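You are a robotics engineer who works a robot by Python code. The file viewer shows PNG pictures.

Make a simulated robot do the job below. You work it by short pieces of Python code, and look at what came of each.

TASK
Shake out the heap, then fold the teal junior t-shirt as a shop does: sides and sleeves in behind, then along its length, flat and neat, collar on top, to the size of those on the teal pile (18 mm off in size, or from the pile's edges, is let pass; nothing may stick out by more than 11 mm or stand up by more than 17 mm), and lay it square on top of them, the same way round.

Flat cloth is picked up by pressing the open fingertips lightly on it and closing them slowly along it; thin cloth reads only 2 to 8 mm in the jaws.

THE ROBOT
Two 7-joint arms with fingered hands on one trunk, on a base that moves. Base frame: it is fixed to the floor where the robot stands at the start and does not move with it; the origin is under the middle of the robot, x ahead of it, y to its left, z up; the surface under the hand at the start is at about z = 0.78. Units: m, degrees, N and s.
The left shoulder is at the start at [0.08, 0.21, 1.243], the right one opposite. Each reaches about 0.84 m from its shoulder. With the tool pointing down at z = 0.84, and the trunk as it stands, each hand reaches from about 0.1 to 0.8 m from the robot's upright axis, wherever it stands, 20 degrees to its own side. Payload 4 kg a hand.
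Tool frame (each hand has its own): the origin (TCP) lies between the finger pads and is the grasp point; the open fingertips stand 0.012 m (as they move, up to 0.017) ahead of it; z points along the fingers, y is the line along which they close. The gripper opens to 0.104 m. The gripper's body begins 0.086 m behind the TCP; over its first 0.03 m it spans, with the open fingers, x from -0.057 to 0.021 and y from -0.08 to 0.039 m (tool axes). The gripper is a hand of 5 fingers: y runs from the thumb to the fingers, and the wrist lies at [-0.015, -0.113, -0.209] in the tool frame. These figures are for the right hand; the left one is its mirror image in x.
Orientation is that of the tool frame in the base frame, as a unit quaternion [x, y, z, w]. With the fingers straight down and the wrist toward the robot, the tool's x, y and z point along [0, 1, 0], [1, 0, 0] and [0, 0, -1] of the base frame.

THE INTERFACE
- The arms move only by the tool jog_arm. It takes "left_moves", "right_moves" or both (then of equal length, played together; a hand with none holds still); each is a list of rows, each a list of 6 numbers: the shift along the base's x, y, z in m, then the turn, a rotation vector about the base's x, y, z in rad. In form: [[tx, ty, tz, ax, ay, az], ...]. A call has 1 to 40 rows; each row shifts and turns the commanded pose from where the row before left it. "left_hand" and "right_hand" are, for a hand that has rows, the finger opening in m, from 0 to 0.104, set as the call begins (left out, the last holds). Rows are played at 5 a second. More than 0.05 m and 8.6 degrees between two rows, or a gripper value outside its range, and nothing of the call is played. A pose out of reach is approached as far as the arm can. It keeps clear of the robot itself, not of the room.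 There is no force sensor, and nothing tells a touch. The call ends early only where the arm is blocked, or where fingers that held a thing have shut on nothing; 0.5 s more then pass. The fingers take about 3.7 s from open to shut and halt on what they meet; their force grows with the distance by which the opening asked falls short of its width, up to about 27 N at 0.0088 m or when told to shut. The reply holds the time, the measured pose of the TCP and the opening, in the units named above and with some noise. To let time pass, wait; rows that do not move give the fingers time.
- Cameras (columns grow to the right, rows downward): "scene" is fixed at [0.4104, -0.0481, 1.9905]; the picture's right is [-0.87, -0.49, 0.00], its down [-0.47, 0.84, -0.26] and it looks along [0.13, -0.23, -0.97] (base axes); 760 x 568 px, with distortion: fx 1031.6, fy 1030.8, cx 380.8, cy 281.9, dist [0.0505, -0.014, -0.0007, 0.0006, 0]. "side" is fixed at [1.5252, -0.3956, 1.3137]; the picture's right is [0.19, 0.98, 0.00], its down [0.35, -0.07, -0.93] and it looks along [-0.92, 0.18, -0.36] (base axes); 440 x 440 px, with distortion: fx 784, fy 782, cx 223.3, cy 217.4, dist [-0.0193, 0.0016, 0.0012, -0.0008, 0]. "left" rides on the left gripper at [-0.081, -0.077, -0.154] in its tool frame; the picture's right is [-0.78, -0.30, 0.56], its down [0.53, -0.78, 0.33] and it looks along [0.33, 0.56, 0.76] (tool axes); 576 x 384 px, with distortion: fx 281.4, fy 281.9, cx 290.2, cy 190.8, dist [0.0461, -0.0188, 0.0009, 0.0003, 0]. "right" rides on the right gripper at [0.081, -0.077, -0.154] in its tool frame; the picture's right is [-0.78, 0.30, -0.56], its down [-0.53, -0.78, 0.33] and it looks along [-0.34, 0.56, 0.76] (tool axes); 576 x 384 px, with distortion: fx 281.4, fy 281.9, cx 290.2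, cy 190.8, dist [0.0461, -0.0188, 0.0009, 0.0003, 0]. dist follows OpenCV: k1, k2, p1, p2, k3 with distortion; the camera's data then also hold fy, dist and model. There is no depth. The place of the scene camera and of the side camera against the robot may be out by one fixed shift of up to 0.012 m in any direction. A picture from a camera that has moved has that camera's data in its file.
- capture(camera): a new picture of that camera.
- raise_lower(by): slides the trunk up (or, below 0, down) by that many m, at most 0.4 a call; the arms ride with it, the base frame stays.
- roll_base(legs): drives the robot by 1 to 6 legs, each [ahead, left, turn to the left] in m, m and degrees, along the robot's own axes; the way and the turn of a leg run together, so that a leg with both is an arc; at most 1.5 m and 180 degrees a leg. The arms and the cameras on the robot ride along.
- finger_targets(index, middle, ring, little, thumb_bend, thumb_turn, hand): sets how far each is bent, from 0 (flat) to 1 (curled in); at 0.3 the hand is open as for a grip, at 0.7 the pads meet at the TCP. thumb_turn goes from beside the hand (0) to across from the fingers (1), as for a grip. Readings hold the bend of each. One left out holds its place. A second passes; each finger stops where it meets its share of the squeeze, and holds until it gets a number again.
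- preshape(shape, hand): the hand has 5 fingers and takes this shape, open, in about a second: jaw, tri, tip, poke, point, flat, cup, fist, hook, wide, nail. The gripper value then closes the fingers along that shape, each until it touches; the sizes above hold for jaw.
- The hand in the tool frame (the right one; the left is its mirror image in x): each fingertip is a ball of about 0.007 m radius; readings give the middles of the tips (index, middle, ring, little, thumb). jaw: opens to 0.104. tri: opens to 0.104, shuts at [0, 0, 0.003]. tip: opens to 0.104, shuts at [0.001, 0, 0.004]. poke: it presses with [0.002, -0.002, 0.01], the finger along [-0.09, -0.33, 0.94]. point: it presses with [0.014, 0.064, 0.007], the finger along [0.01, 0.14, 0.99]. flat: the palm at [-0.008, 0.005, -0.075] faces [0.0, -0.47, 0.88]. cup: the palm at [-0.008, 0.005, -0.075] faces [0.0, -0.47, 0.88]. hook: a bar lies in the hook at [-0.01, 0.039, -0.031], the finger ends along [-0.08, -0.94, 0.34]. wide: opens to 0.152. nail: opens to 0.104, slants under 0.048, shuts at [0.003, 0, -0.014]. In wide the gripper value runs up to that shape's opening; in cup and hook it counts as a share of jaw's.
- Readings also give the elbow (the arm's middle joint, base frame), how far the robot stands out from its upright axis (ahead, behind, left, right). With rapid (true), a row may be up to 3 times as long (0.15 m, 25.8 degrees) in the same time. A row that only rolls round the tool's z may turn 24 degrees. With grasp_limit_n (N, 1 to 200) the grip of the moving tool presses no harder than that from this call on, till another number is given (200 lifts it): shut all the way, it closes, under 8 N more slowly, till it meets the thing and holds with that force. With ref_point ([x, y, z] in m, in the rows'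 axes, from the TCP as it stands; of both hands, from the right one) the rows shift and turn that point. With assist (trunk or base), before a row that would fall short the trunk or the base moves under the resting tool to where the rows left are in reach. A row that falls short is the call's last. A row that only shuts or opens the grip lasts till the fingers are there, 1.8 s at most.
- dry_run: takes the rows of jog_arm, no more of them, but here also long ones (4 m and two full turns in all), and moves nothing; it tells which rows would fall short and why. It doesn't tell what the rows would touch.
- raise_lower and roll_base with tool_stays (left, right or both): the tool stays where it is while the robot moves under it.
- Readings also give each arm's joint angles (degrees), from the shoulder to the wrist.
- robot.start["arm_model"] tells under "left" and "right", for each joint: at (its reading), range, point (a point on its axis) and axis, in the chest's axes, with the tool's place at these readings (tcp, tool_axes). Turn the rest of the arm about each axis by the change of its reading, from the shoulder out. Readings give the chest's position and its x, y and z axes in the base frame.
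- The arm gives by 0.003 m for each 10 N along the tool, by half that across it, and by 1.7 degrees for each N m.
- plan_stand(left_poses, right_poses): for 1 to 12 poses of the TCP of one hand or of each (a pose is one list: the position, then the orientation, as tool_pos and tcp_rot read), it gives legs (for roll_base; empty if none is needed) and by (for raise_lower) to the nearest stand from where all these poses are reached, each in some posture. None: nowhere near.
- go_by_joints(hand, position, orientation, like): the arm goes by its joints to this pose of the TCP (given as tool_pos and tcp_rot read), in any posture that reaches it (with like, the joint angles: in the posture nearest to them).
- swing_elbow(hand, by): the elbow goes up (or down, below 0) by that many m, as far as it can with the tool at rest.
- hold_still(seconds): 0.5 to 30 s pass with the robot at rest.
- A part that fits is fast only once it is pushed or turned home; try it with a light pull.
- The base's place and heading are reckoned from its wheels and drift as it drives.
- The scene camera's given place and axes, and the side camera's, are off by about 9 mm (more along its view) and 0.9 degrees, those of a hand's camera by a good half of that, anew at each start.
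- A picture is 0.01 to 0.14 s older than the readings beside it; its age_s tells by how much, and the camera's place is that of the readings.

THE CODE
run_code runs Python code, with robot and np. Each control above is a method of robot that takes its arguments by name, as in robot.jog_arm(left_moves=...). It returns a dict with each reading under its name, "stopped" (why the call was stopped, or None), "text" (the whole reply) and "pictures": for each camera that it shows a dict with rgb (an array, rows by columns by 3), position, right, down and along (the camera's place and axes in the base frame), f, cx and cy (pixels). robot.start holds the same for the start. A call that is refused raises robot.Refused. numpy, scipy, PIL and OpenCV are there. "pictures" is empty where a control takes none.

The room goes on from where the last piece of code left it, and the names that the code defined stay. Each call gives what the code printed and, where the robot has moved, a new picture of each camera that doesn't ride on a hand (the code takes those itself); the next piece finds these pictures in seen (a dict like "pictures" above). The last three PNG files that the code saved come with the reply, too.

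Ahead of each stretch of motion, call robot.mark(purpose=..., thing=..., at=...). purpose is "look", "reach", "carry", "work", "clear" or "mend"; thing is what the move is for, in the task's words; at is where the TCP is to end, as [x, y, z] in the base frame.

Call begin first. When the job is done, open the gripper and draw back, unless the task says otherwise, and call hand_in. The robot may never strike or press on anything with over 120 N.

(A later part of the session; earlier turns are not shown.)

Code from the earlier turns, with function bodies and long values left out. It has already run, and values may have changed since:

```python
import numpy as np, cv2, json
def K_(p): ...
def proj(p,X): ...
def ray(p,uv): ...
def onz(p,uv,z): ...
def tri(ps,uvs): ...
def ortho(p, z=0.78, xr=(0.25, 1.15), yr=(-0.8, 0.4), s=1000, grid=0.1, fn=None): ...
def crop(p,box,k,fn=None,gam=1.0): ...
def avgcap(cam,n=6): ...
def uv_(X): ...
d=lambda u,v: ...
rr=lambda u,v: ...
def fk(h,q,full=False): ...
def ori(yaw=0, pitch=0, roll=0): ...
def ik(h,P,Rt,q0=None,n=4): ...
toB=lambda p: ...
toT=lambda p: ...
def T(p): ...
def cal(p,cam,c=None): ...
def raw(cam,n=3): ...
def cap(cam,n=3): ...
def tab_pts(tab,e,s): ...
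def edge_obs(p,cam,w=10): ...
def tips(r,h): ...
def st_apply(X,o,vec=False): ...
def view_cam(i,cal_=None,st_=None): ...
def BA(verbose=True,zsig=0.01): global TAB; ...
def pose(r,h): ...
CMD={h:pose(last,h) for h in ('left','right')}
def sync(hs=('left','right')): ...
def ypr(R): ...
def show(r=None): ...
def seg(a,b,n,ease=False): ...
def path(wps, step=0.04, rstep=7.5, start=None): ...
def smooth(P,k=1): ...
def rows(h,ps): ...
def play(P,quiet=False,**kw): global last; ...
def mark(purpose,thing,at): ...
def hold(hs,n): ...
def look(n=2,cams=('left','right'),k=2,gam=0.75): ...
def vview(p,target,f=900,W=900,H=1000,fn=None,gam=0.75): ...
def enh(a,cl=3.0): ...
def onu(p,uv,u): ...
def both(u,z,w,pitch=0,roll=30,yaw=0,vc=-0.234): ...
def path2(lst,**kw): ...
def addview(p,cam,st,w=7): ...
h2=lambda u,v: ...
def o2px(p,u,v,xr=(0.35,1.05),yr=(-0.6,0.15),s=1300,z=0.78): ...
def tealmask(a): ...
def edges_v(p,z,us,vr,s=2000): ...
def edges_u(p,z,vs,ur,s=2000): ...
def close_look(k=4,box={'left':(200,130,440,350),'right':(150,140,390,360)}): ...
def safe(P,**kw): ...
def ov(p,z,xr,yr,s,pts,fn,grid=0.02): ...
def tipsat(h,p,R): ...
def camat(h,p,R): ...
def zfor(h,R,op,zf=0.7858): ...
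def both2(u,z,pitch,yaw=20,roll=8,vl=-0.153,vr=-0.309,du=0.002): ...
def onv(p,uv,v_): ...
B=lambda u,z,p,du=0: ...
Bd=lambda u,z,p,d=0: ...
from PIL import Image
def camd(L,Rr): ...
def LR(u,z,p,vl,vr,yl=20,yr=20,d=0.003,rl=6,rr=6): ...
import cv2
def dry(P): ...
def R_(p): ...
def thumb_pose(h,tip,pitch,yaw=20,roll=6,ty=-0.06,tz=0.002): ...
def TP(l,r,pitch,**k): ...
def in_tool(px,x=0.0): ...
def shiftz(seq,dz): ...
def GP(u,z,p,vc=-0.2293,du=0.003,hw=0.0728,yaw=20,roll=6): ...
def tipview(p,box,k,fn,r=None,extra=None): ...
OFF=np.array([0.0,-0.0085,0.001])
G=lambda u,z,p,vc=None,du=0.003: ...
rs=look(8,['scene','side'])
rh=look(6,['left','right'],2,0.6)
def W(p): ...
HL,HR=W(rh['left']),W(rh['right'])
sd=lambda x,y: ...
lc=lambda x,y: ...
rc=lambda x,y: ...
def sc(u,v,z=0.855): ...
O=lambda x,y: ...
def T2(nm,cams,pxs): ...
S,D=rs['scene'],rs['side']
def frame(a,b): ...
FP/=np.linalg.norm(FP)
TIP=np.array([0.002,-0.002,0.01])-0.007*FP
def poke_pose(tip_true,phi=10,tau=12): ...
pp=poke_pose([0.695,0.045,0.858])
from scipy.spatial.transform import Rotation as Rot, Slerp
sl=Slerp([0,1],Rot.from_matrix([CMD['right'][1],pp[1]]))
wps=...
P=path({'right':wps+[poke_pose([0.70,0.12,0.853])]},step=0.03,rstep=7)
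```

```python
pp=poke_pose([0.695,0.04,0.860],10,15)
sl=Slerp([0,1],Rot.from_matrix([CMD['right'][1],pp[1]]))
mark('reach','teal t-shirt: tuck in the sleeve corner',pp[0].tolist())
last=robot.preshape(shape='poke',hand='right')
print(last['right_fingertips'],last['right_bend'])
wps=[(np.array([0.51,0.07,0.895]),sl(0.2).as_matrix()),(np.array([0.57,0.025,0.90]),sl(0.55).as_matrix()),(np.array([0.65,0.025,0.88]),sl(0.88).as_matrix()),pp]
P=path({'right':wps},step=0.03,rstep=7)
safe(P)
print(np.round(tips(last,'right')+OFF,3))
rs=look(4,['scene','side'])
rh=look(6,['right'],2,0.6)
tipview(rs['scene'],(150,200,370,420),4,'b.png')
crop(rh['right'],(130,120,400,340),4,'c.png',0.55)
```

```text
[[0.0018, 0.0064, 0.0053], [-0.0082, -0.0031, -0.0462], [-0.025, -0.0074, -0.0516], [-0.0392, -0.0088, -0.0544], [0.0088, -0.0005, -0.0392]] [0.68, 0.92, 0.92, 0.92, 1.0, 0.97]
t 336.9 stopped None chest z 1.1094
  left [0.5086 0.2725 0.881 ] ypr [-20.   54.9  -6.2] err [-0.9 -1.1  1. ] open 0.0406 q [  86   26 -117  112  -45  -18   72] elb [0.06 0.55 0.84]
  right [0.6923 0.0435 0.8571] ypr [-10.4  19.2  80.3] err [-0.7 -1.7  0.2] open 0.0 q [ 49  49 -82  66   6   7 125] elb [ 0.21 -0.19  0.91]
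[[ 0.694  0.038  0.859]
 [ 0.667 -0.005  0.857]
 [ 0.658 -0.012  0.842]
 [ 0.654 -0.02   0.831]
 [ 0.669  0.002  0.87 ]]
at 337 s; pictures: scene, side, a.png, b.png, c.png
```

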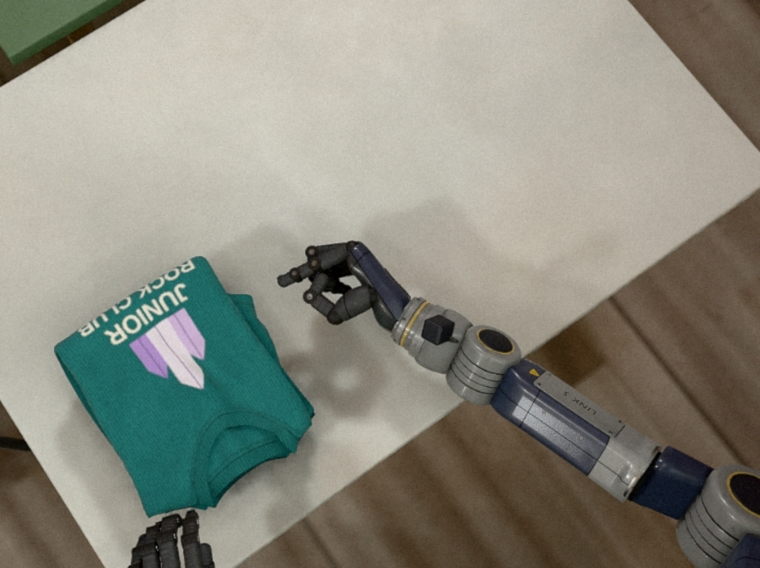

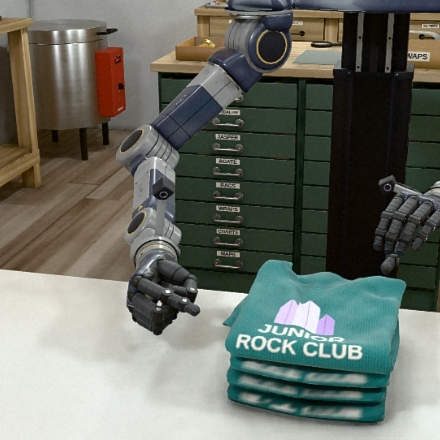

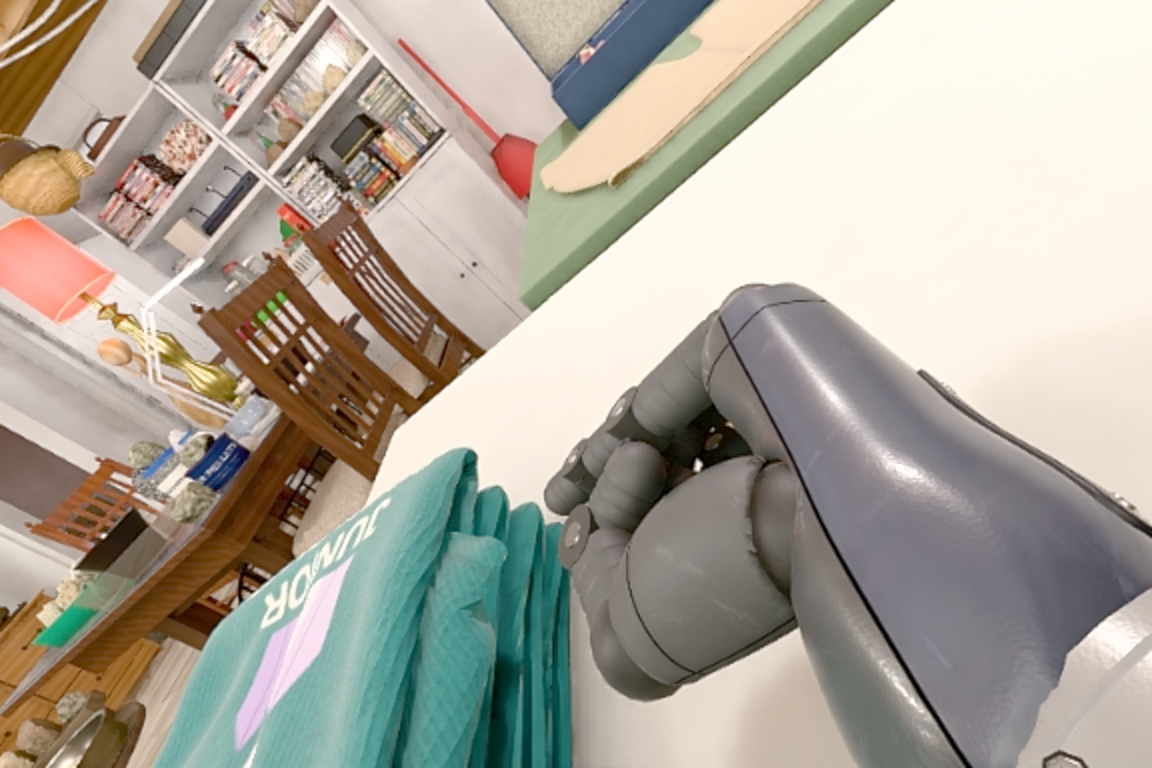

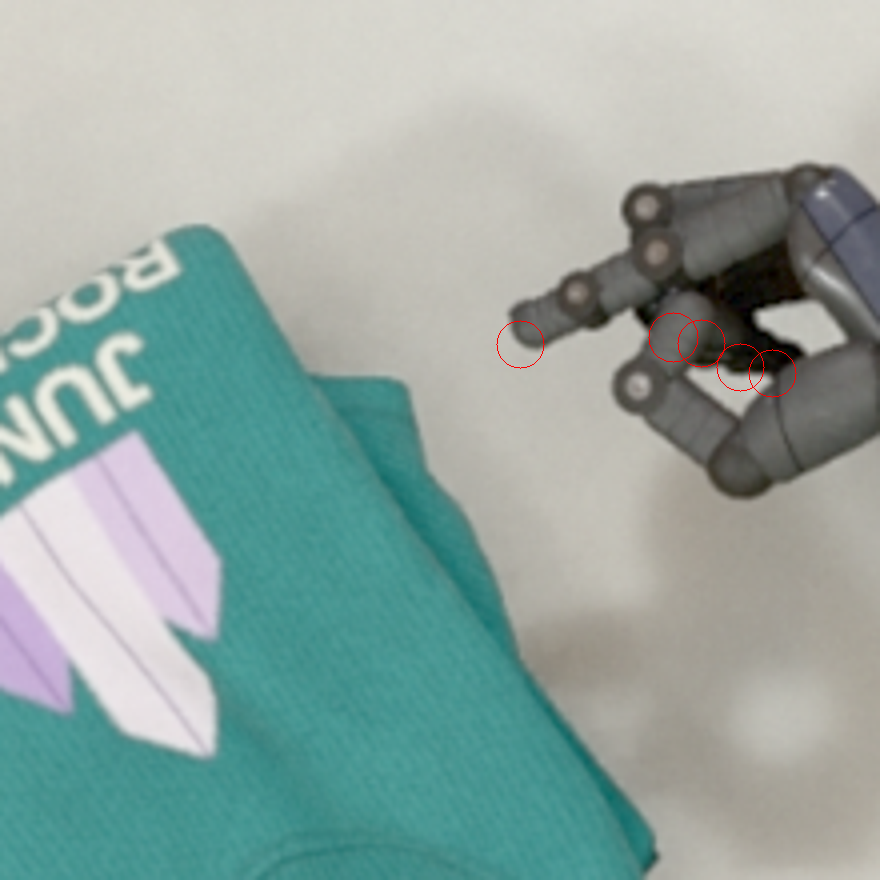

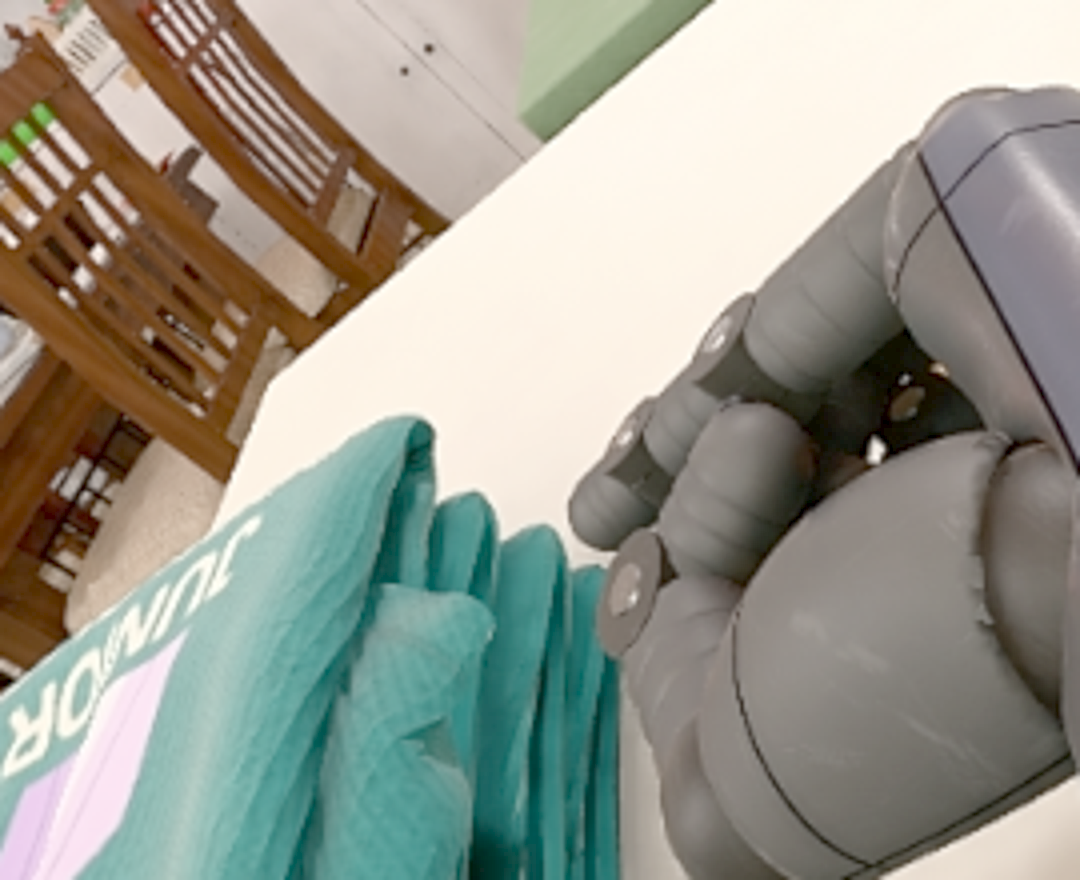

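```python
OFF=np.array([0.002,-0.007,0.001])
rh=look(10,['right'],2,0.7)
HR=W(rh['right'])
vview(HR,np.array([0.70,0.095,0.85]),1300,1100,800,'a.png',0.9)
rcc=lambda x,y:(130+(x+.5)/4-.5,120+(y+.5)/4-.5)
S,D=rs['scene'],rs['side']
T2('cuff corner',[S,HR],[(150+403/4,200+381/4),rcc(492,625)])
T2('cuff entry',[S,HR],[(150+315/4,200+375/4),rcc(380,588)])
T2('notch',[S,HR],[(150+428/4,200+472/4),rcc(450,725)])
for px in [(365,600),(335,660),(318,720),(300,850),(410,450)]:
    print('top edge',px,[np.round(onv(HR,rcc(*px),v)[0],3).tolist() for v in (0.099,0.103)])
for px in [(430,500),(428,570),(475,700),(468,790)]:
    print('lower edge',px,[np.round(onv(HR,rcc(*px),v)[0],3).tolist() for v in (0.086,0.099)])
```

```text
cuff corner [0.705 0.079 0.849] [0.0007 0.0007]
cuff entry [0.717 0.098 0.862] [0.0001 0.0001]
notch [0.681 0.085 0.851] [0.003 0.003]
top edge (365, 600) [[0.713, 0.099, 0.864], [0.717, 0.103, 0.862]]
top edge (335, 660) [[0.697, 0.099, 0.867], [0.701, 0.103, 0.865]]
top edge (318, 720) [[0.684, 0.099, 0.868], [0.688, 0.103, 0.865]]
top edge (300, 850) [[0.663, 0.099, 0.865], [0.666, 0.103, 0.863]]
top edge (410, 450) [[0.759, 0.099, 0.861], [0.765, 0.103, 0.859]]
lower edge (430, 500) [[0.732, 0.086, 0.863], [0.749, 0.099, 0.853]]
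lower edge (428, 570) [[0.715, 0.086, 0.86], [0.73, 0.099, 0.851]]
lower edge (475, 700) [[0.694, 0.086, 0.845], [0.707, 0.099, 0.834]]
lower edge (468, 790) [[0.677, 0.086, 0.844], [0.688, 0.099, 0.833]]
at 337 s; pictures: a.png
```

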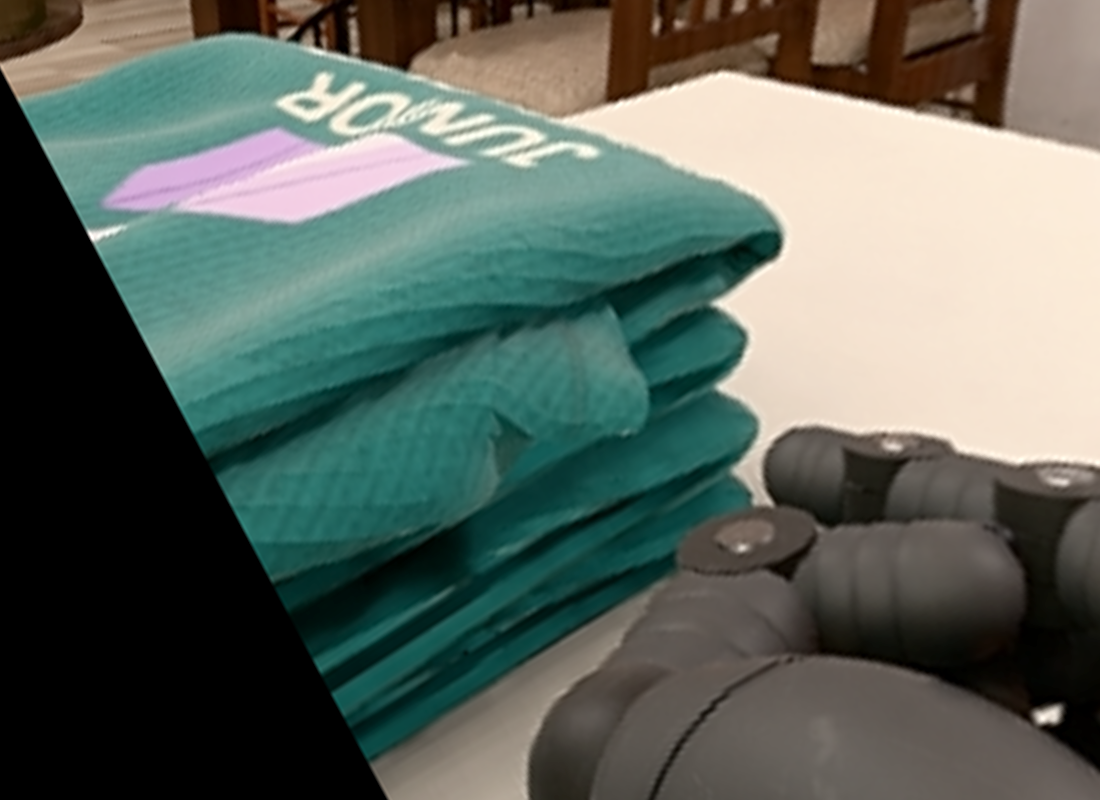

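```python
TIP=np.array(last['right_fingertips'][0])
mark('work','teal t-shirt: tuck in the sleeve corner',poke_pose([0.697,0.098,0.855],-8,14)[0].tolist())
P=path({'right':[poke_pose([0.696,0.066,0.851],-6,14)]},step=0.012,rstep=5)
P2=path({'right':[poke_pose([0.696,0.078,0.851],-8,14),poke_pose([0.697,0.098,0.855],-8,14)]},step=0.005,start={'right':P['right'][-1]})
P={'right':P['right']+P2['right']}
safe(P)
print(np.round(tips(last,'right')+OFF,3))
rs=look(4,['scene','side'])
rh=look(8,['right'],2,0.7); HR=W(rh['right'])
vview(HR,np.array([0.70,0.095,0.85]),1300,1100,800,'a.png',0.9)
crop(rs['side'],(170,240,420,430),4,'b.png',0.7)
ortho(rs['scene'],0.86,(0.50,0.84),(0.0,0.34),2800,0.02,'c.png')
```

```text
t 339.8 stopped None chest z 1.1093
  left [0.5091 0.2726 0.8807] ypr [-20.   54.9  -6.2] err [-0.4 -1.   0.7] open 0.0406 q [  86   26 -117  112  -45  -18   72] elb [0.06 0.55 0.84]
  right [0.6938 0.0994 0.8528] ypr [ 6.  17.5 81.3] err [ 0.  -2.6 -0.1] open 0.0 q [ 38  60 -90  49   4  28 139] elb [ 0.27 -0.18  0.96]
[[0.697 0.095 0.855]
 [0.684 0.046 0.852]
 [0.678 0.037 0.837]
 [0.677 0.028 0.826]
 [0.684 0.053 0.865]]
at 340 s; pictures: scene, side, a.png, b.png, c.png
```

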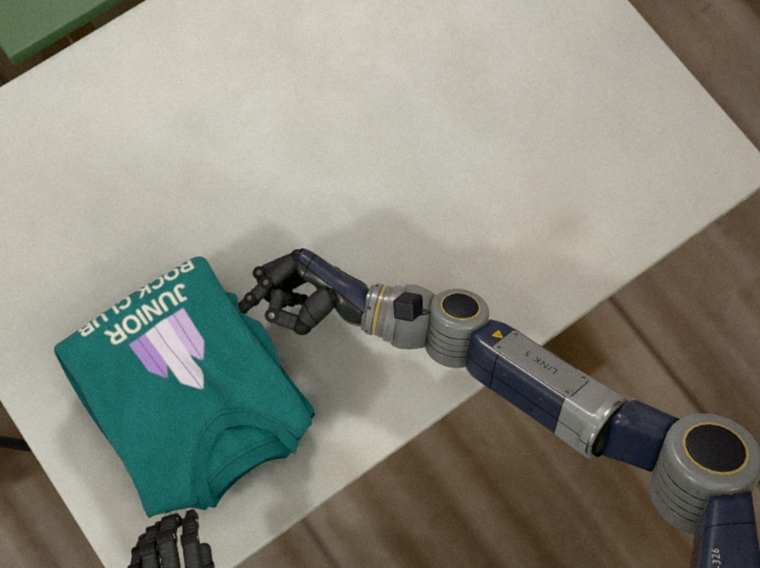

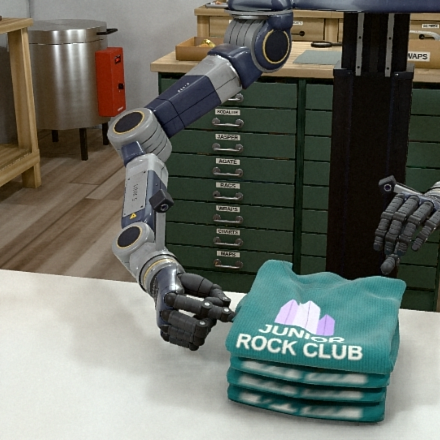

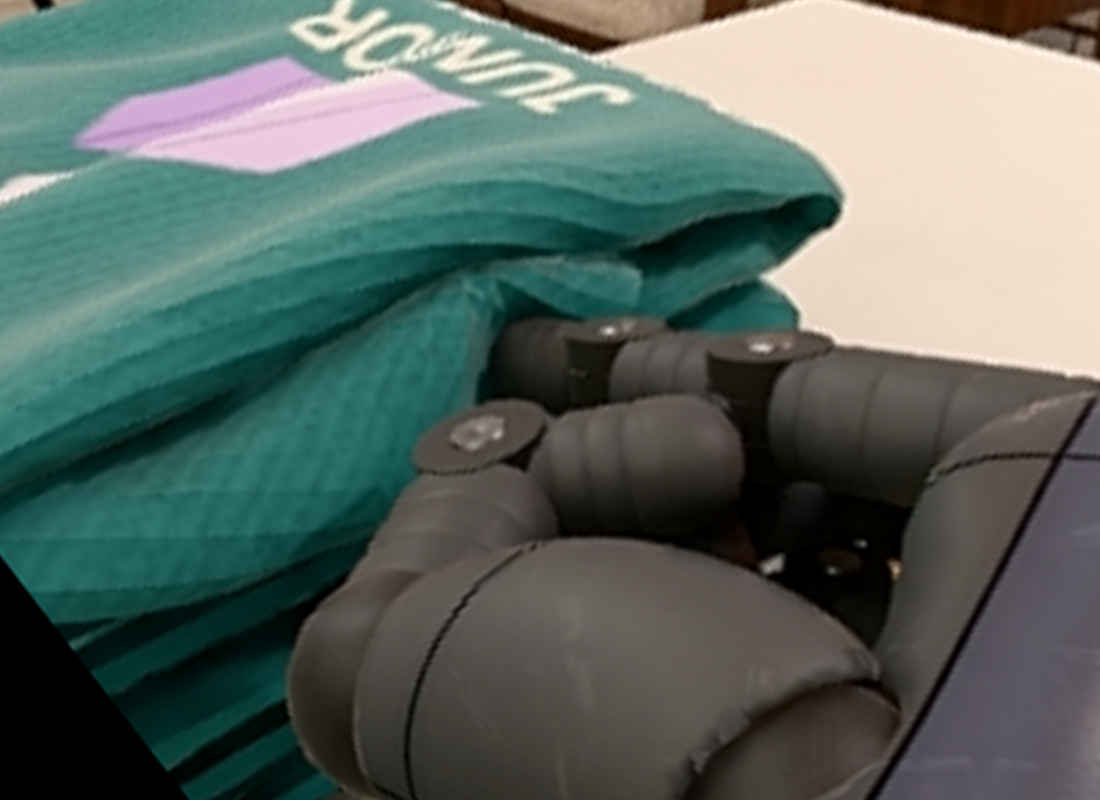

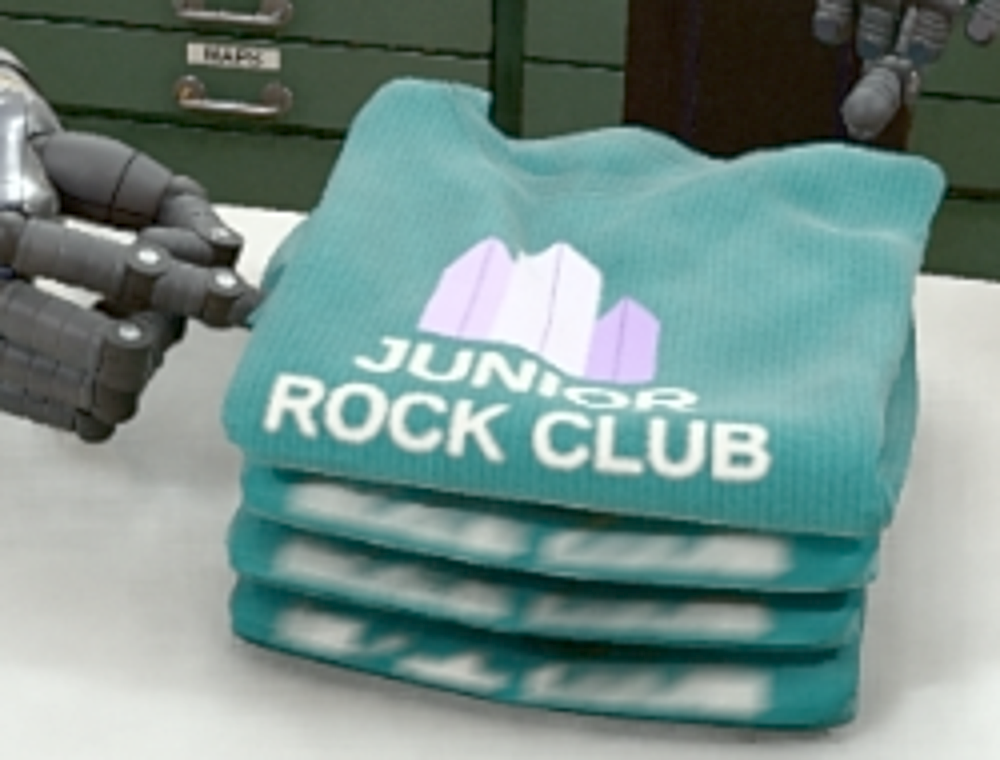

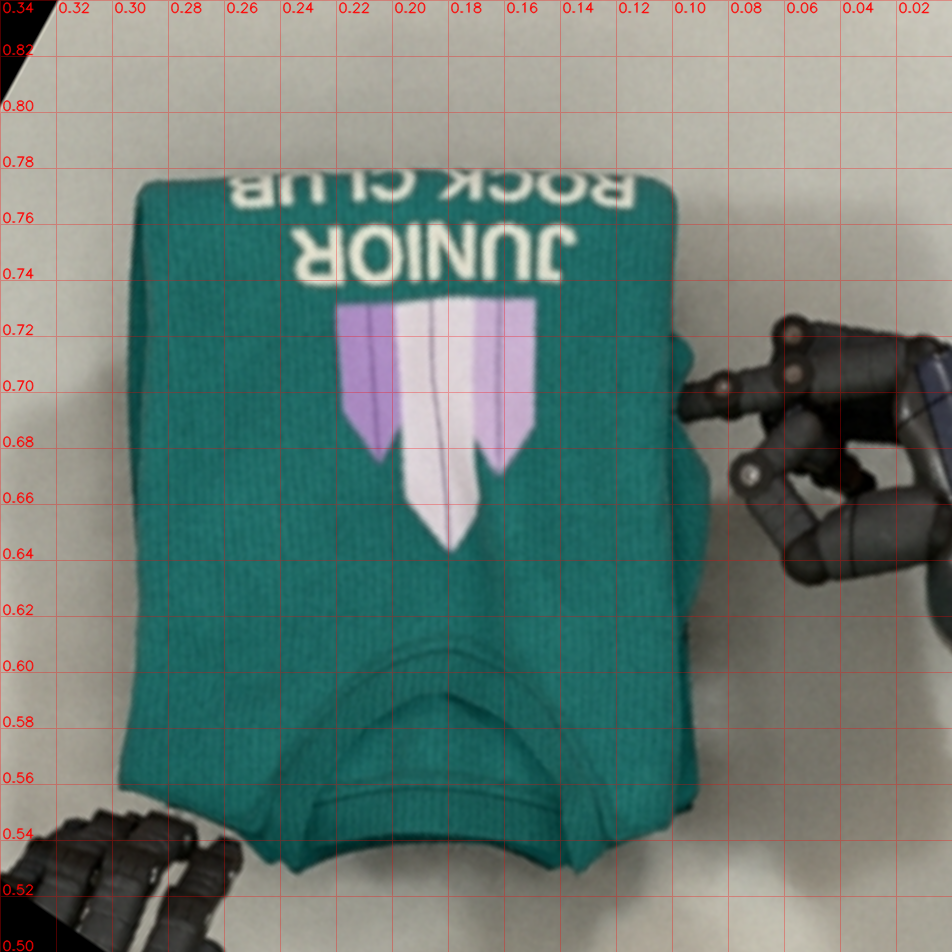

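```python
tgt=poke_pose([0.699,0.118,0.857],-16,14)
mark('work','teal t-shirt: tuck in the sleeve corner',tgt[0].tolist())
P=path({'right':[tgt]},step=0.005,rstep=2.5)
safe(P)
print(np.round(tips(last,'right')+OFF,3))
rs=look(4,['scene','side'])
rh=look(8,['right'],2,0.7); HR=W(rh['right'])
vview(HR,np.array([0.69,0.095,0.85]),1200,1100,800,'a.png',0.9)
crop(rs['side'],(170,240,420,430),4,'b.png',0.7)
ortho(rs['scene'],0.86,(0.50,0.84),(0.0,0.34),2800,0.02,'c.png')
```

```text
t 341.2 stopped None chest z 1.1093
  left [0.5091 0.2727 0.8807] ypr [-20.   54.9  -6.2] err [-0.4 -0.9  0.7] open 0.0406 q [  86   26 -117  112  -45  -18   72] elb [0.06 0.55 0.84]
  right [0.6959 0.1198 0.8553] ypr [15.  18.2 81.2] err [-0.3 -2.   0.4] open 0.0 q [ 30  63 -92  38   4  40 144] elb [ 0.3  -0.16  0.98]
[[0.699 0.116 0.857]
 [0.693 0.065 0.854]
 [0.688 0.056 0.839]
 [0.688 0.047 0.828]
 [0.692 0.073 0.868]]
at 342 s; pictures: scene, side, a.png, b.png, c.png
```

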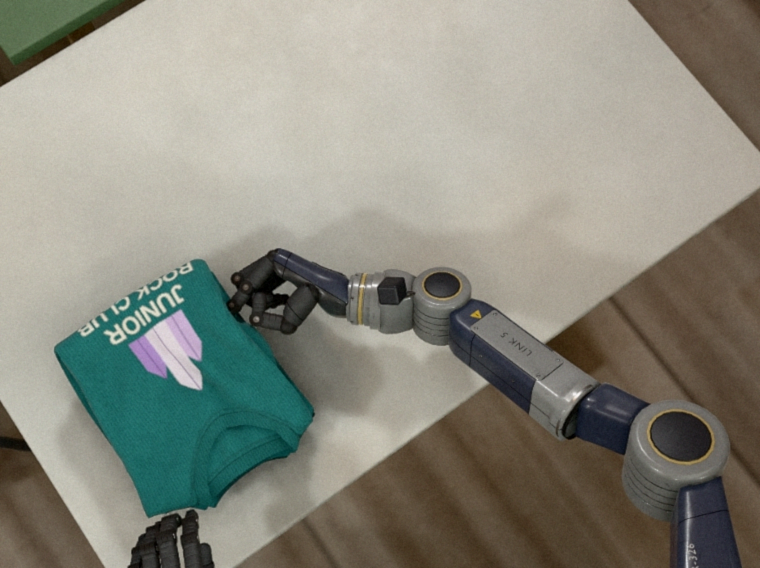

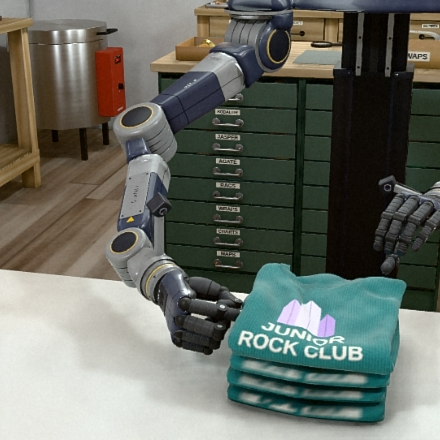

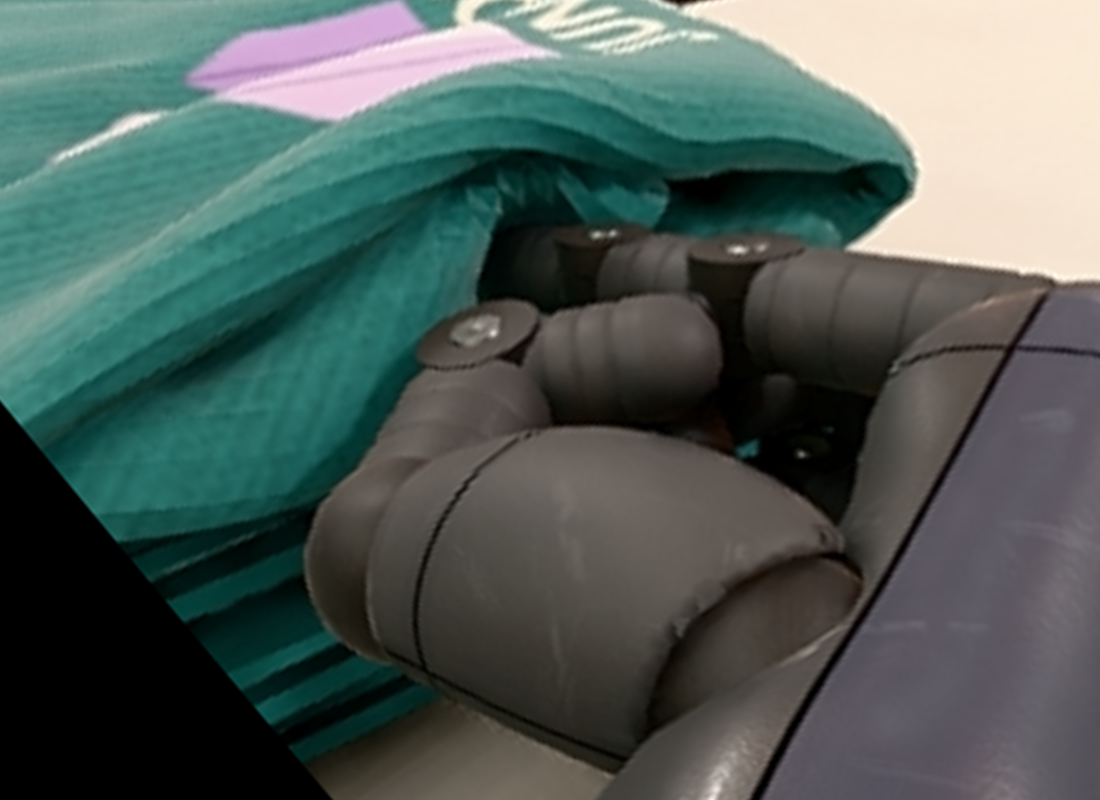

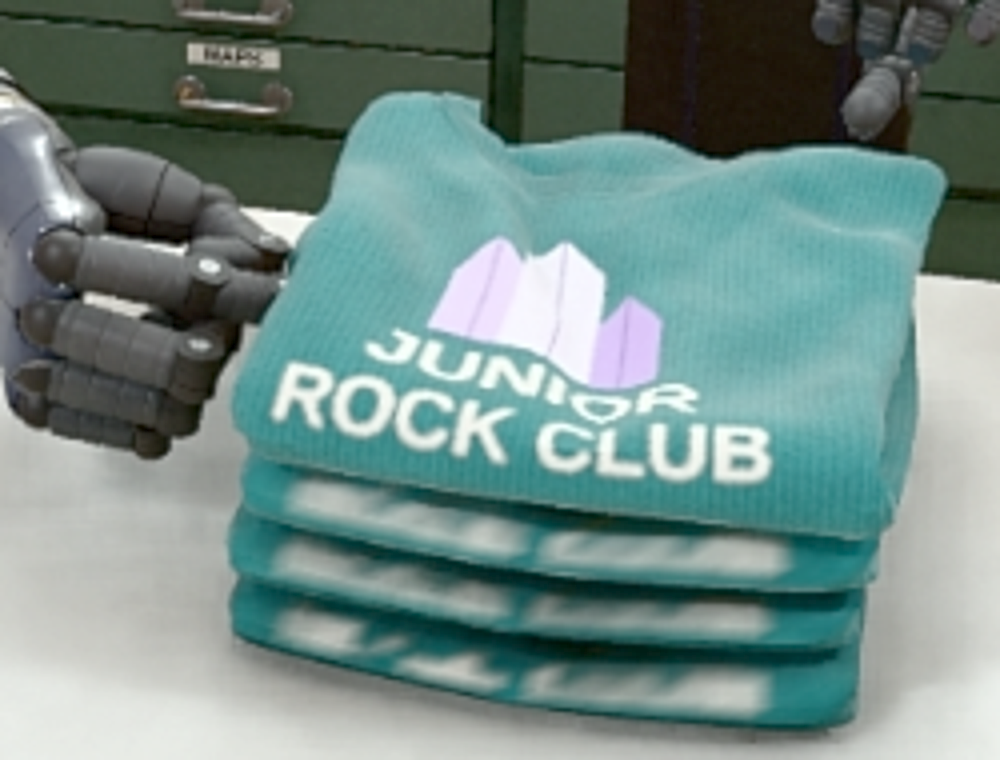

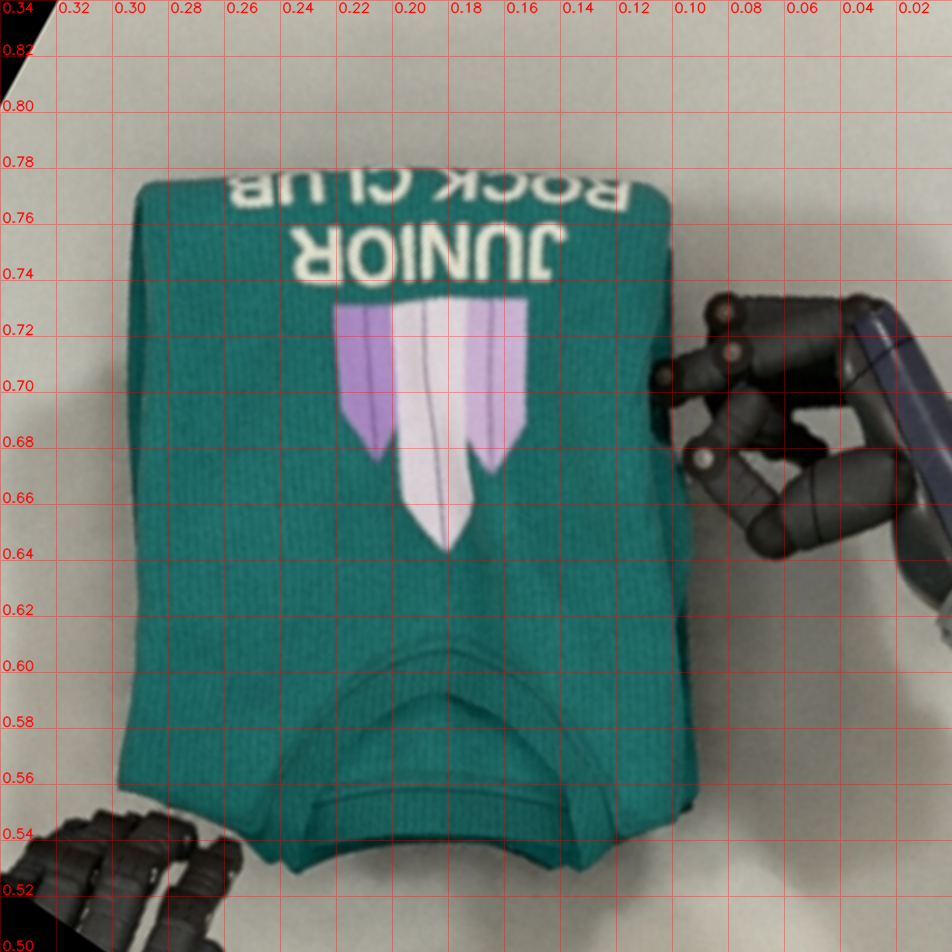

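```python
tgt=poke_pose([0.705,0.06,0.857],-8,14)
mark('clear','teal t-shirt: finger out of the fold',tgt[0].tolist())
P=path({'right':[poke_pose([0.712,0.110,0.855],-14,14),poke_pose([0.72,0.09,0.855],-10,14),tgt]},step=0.007,rstep=2.5)
safe(P)
print(np.round(tips(last,'right')+OFF,3))
rs=look(4,['scene','side'])
rh=look(8,['right'],2,0.7); HR=W(rh['right'])
vview(HR,np.array([0.69,0.095,0.85]),1200,1100,800,'a.png',0.9)
crop(rs['side'],(170,240,420,430),4,'b.png',0.7)
ortho(rs['scene'],0.86,(0.50,0.84),(0.0,0.34),2800,0.02,'c.png')
```

```text
t 345.0 stopped None chest z 1.1093
  left [0.509  0.2726 0.8807] ypr [-20.   54.9  -6.2] err [-0.5 -1.   0.7] open 0.0406 q [  86   26 -117  112  -45  -18   72] elb [0.06 0.55 0.84]
  right [0.7007 0.0631 0.8555] ypr [ 6.8 18.2 81.3] err [-1.1 -0.9  0.6] open 0.0 q [ 39  62 -92  44   4  34 142] elb [ 0.27 -0.19  0.97]
[[ 0.704  0.059  0.859]
 [ 0.691  0.01   0.854]
 [ 0.685  0.001  0.839]
 [ 0.684 -0.008  0.828]
 [ 0.691  0.017  0.868]]
at 345 s; pictures: scene, side, a.png, b.png, c.png
```

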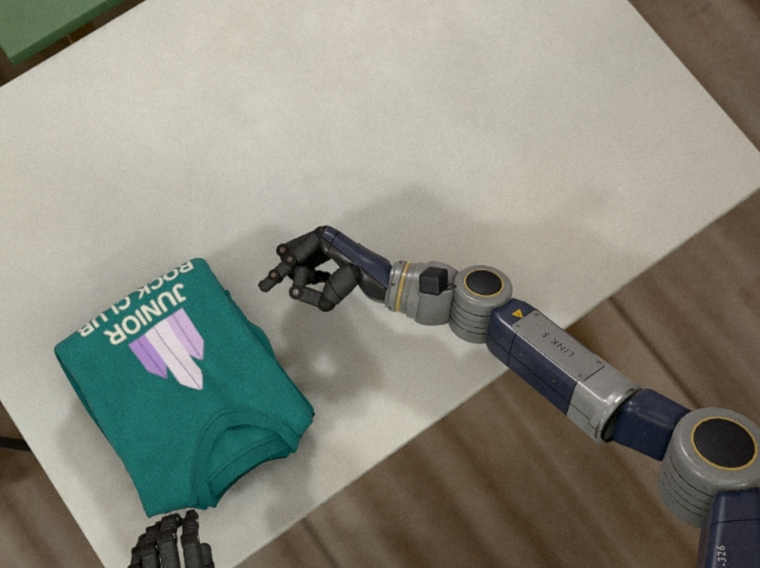

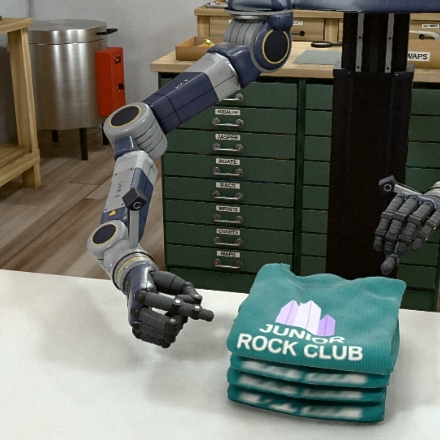

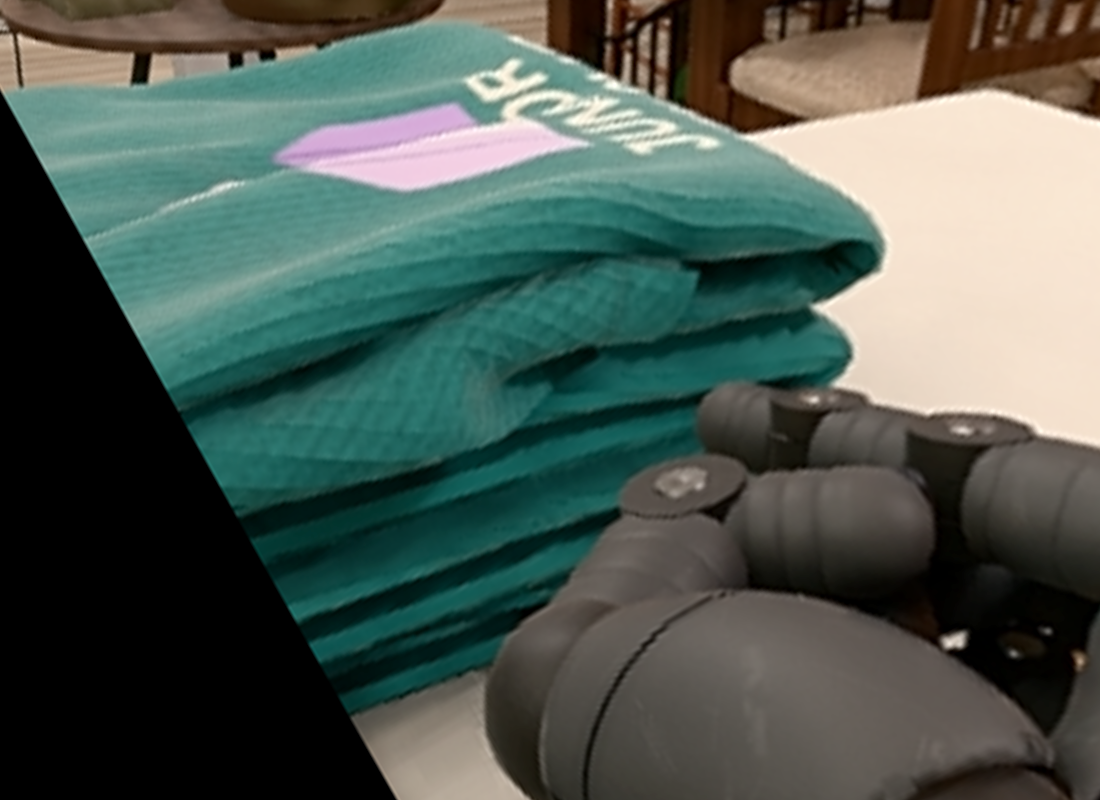

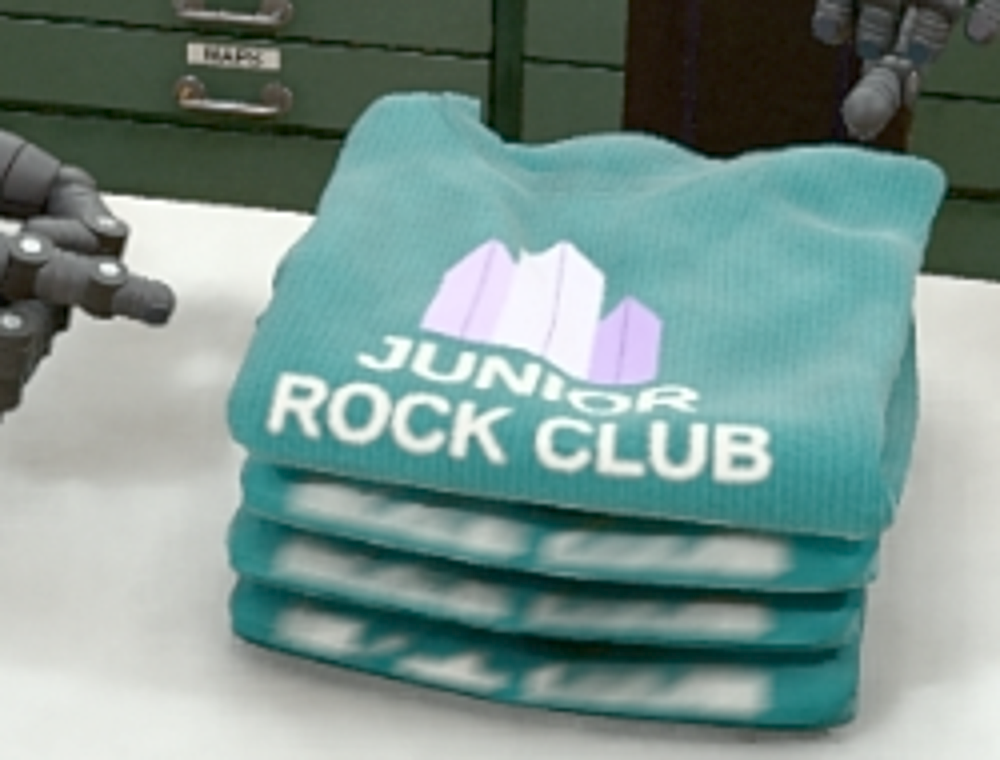

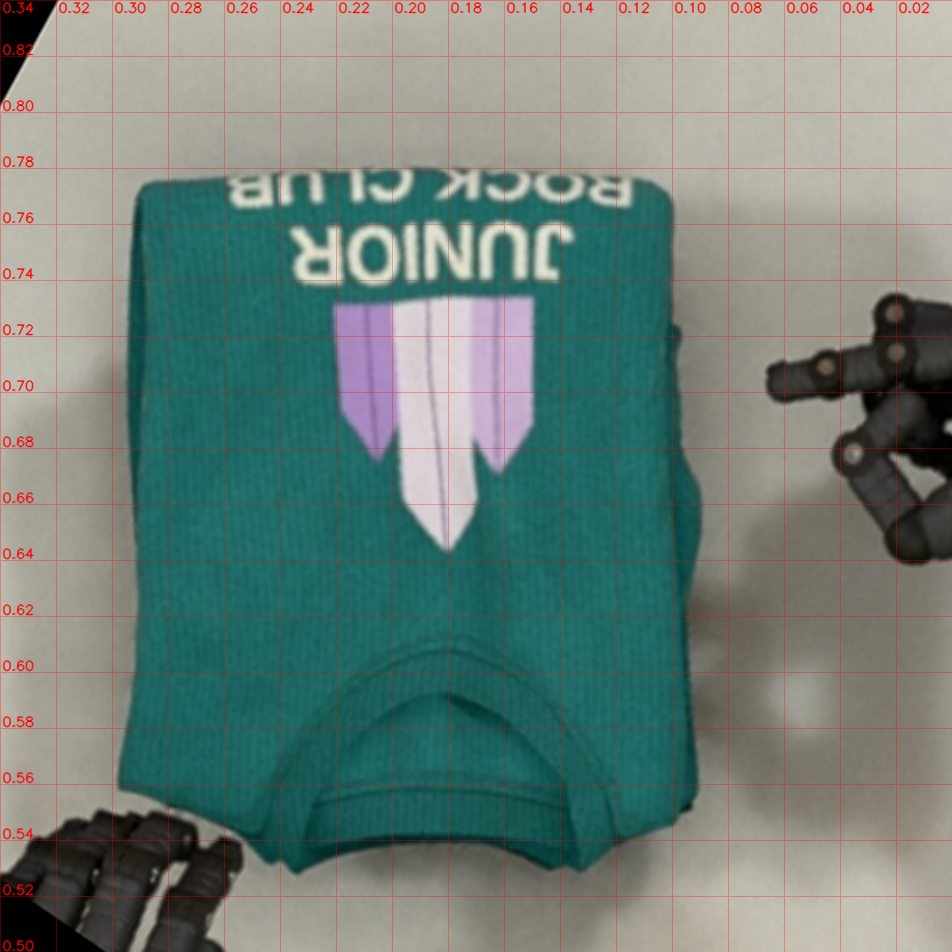

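```python
im=rh['right']['rgb']
crop(rh['right'],(100,190,320,384),5,'a.png',0.8)
a=np.array(Image.open('a.png').convert('RGB'))
for v,col in [(0.10,(255,0,0)),(0.125,(255,255,0))]:
    for z in ([0.84,0.85,0.86,0.87,0.88] if v==0.10 else [0.87,0.88]):
        X=np.array([[u,v,z] for u in np.arange(0.60,0.79,0.01)])
        q=np.array([np.array(proj(HR,x)).reshape(-1) for x in X])
        pts=((q-[100,190]+.5)*5).astype(np.int32)
        cv2.polylines(a,[pts],False,col,1)
        cv2.putText(a,'%.2f'%z,tuple(int(t) for t in pts[-1]),0,0.45,col,1)
        for k in (5,10,15): cv2.circle(a,tuple(int(t) for t in pts[k]),3,col,-1)
Image.fromarray(a).save('a.png')
```

```text
at 345 s; pictures: a.png
```

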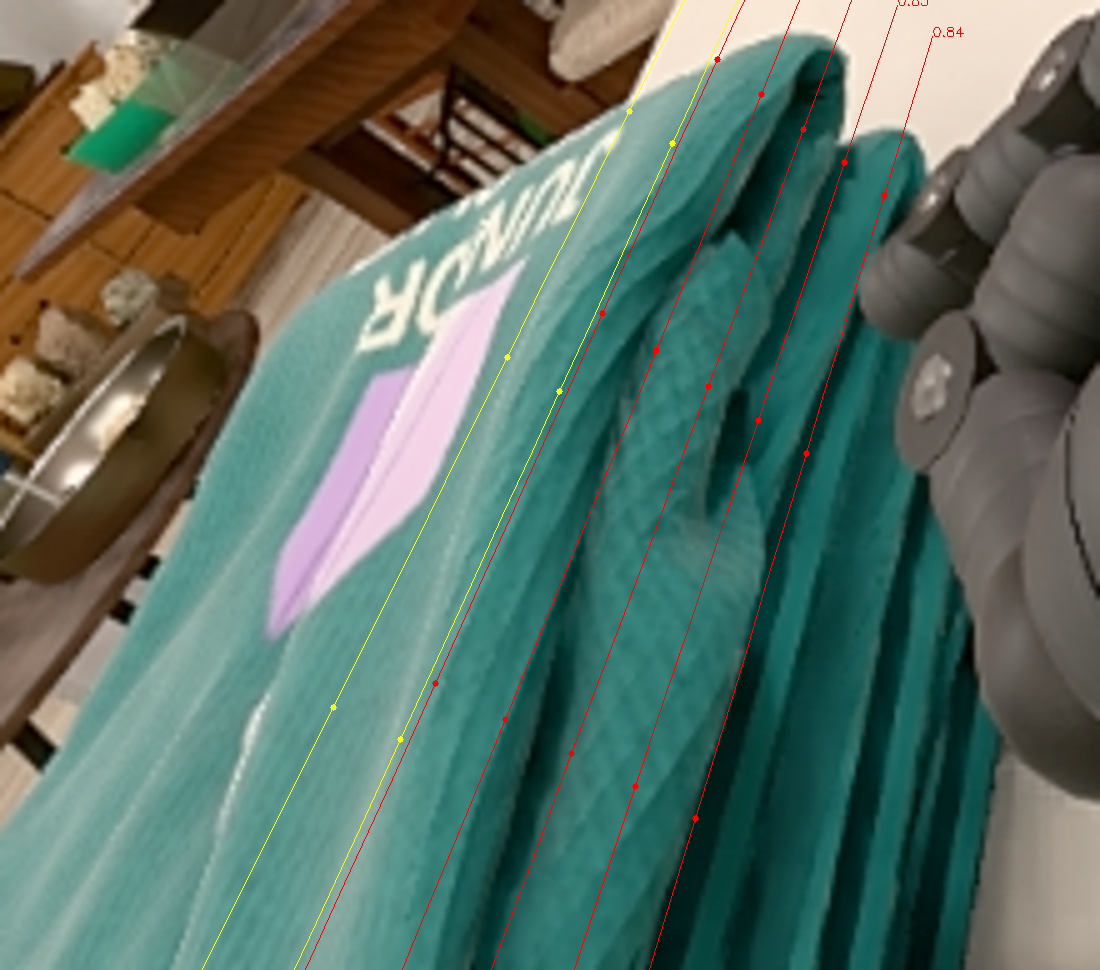

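```python
mark('reach','teal t-shirt: pat the fold flat',[0.69,0.27,0.86])
last=robot.preshape(shape='flat',hand='left')
FL=np.array(last['left_fingertips']); print(FL,last['left_bend'])
n=np.array([0,-0.47,0.88]); n/=np.linalg.norm(n)
print('depth along palm normal',np.round(FL@n,4),'palm',np.array([0.008,0.005,-0.075])@n)
rh=look(4,['left'],2,0.6)
```

```text
[[-0.0107  0.0919 -0.0211]
 [ 0.01    0.1027 -0.0163]
 [ 0.032   0.0898 -0.0169]
 [ 0.0531  0.0707 -0.0293]
 [-0.0447  0.0549 -0.0462]] [0.05, 0.02, 0.07, 0.11, 0.33, 0.13]
depth along palm normal [-0.0619 -0.0628 -0.0572 -0.0592 -0.0666] palm -0.06851119092106549
at 346 s; pictures: scene, side, a.png
```

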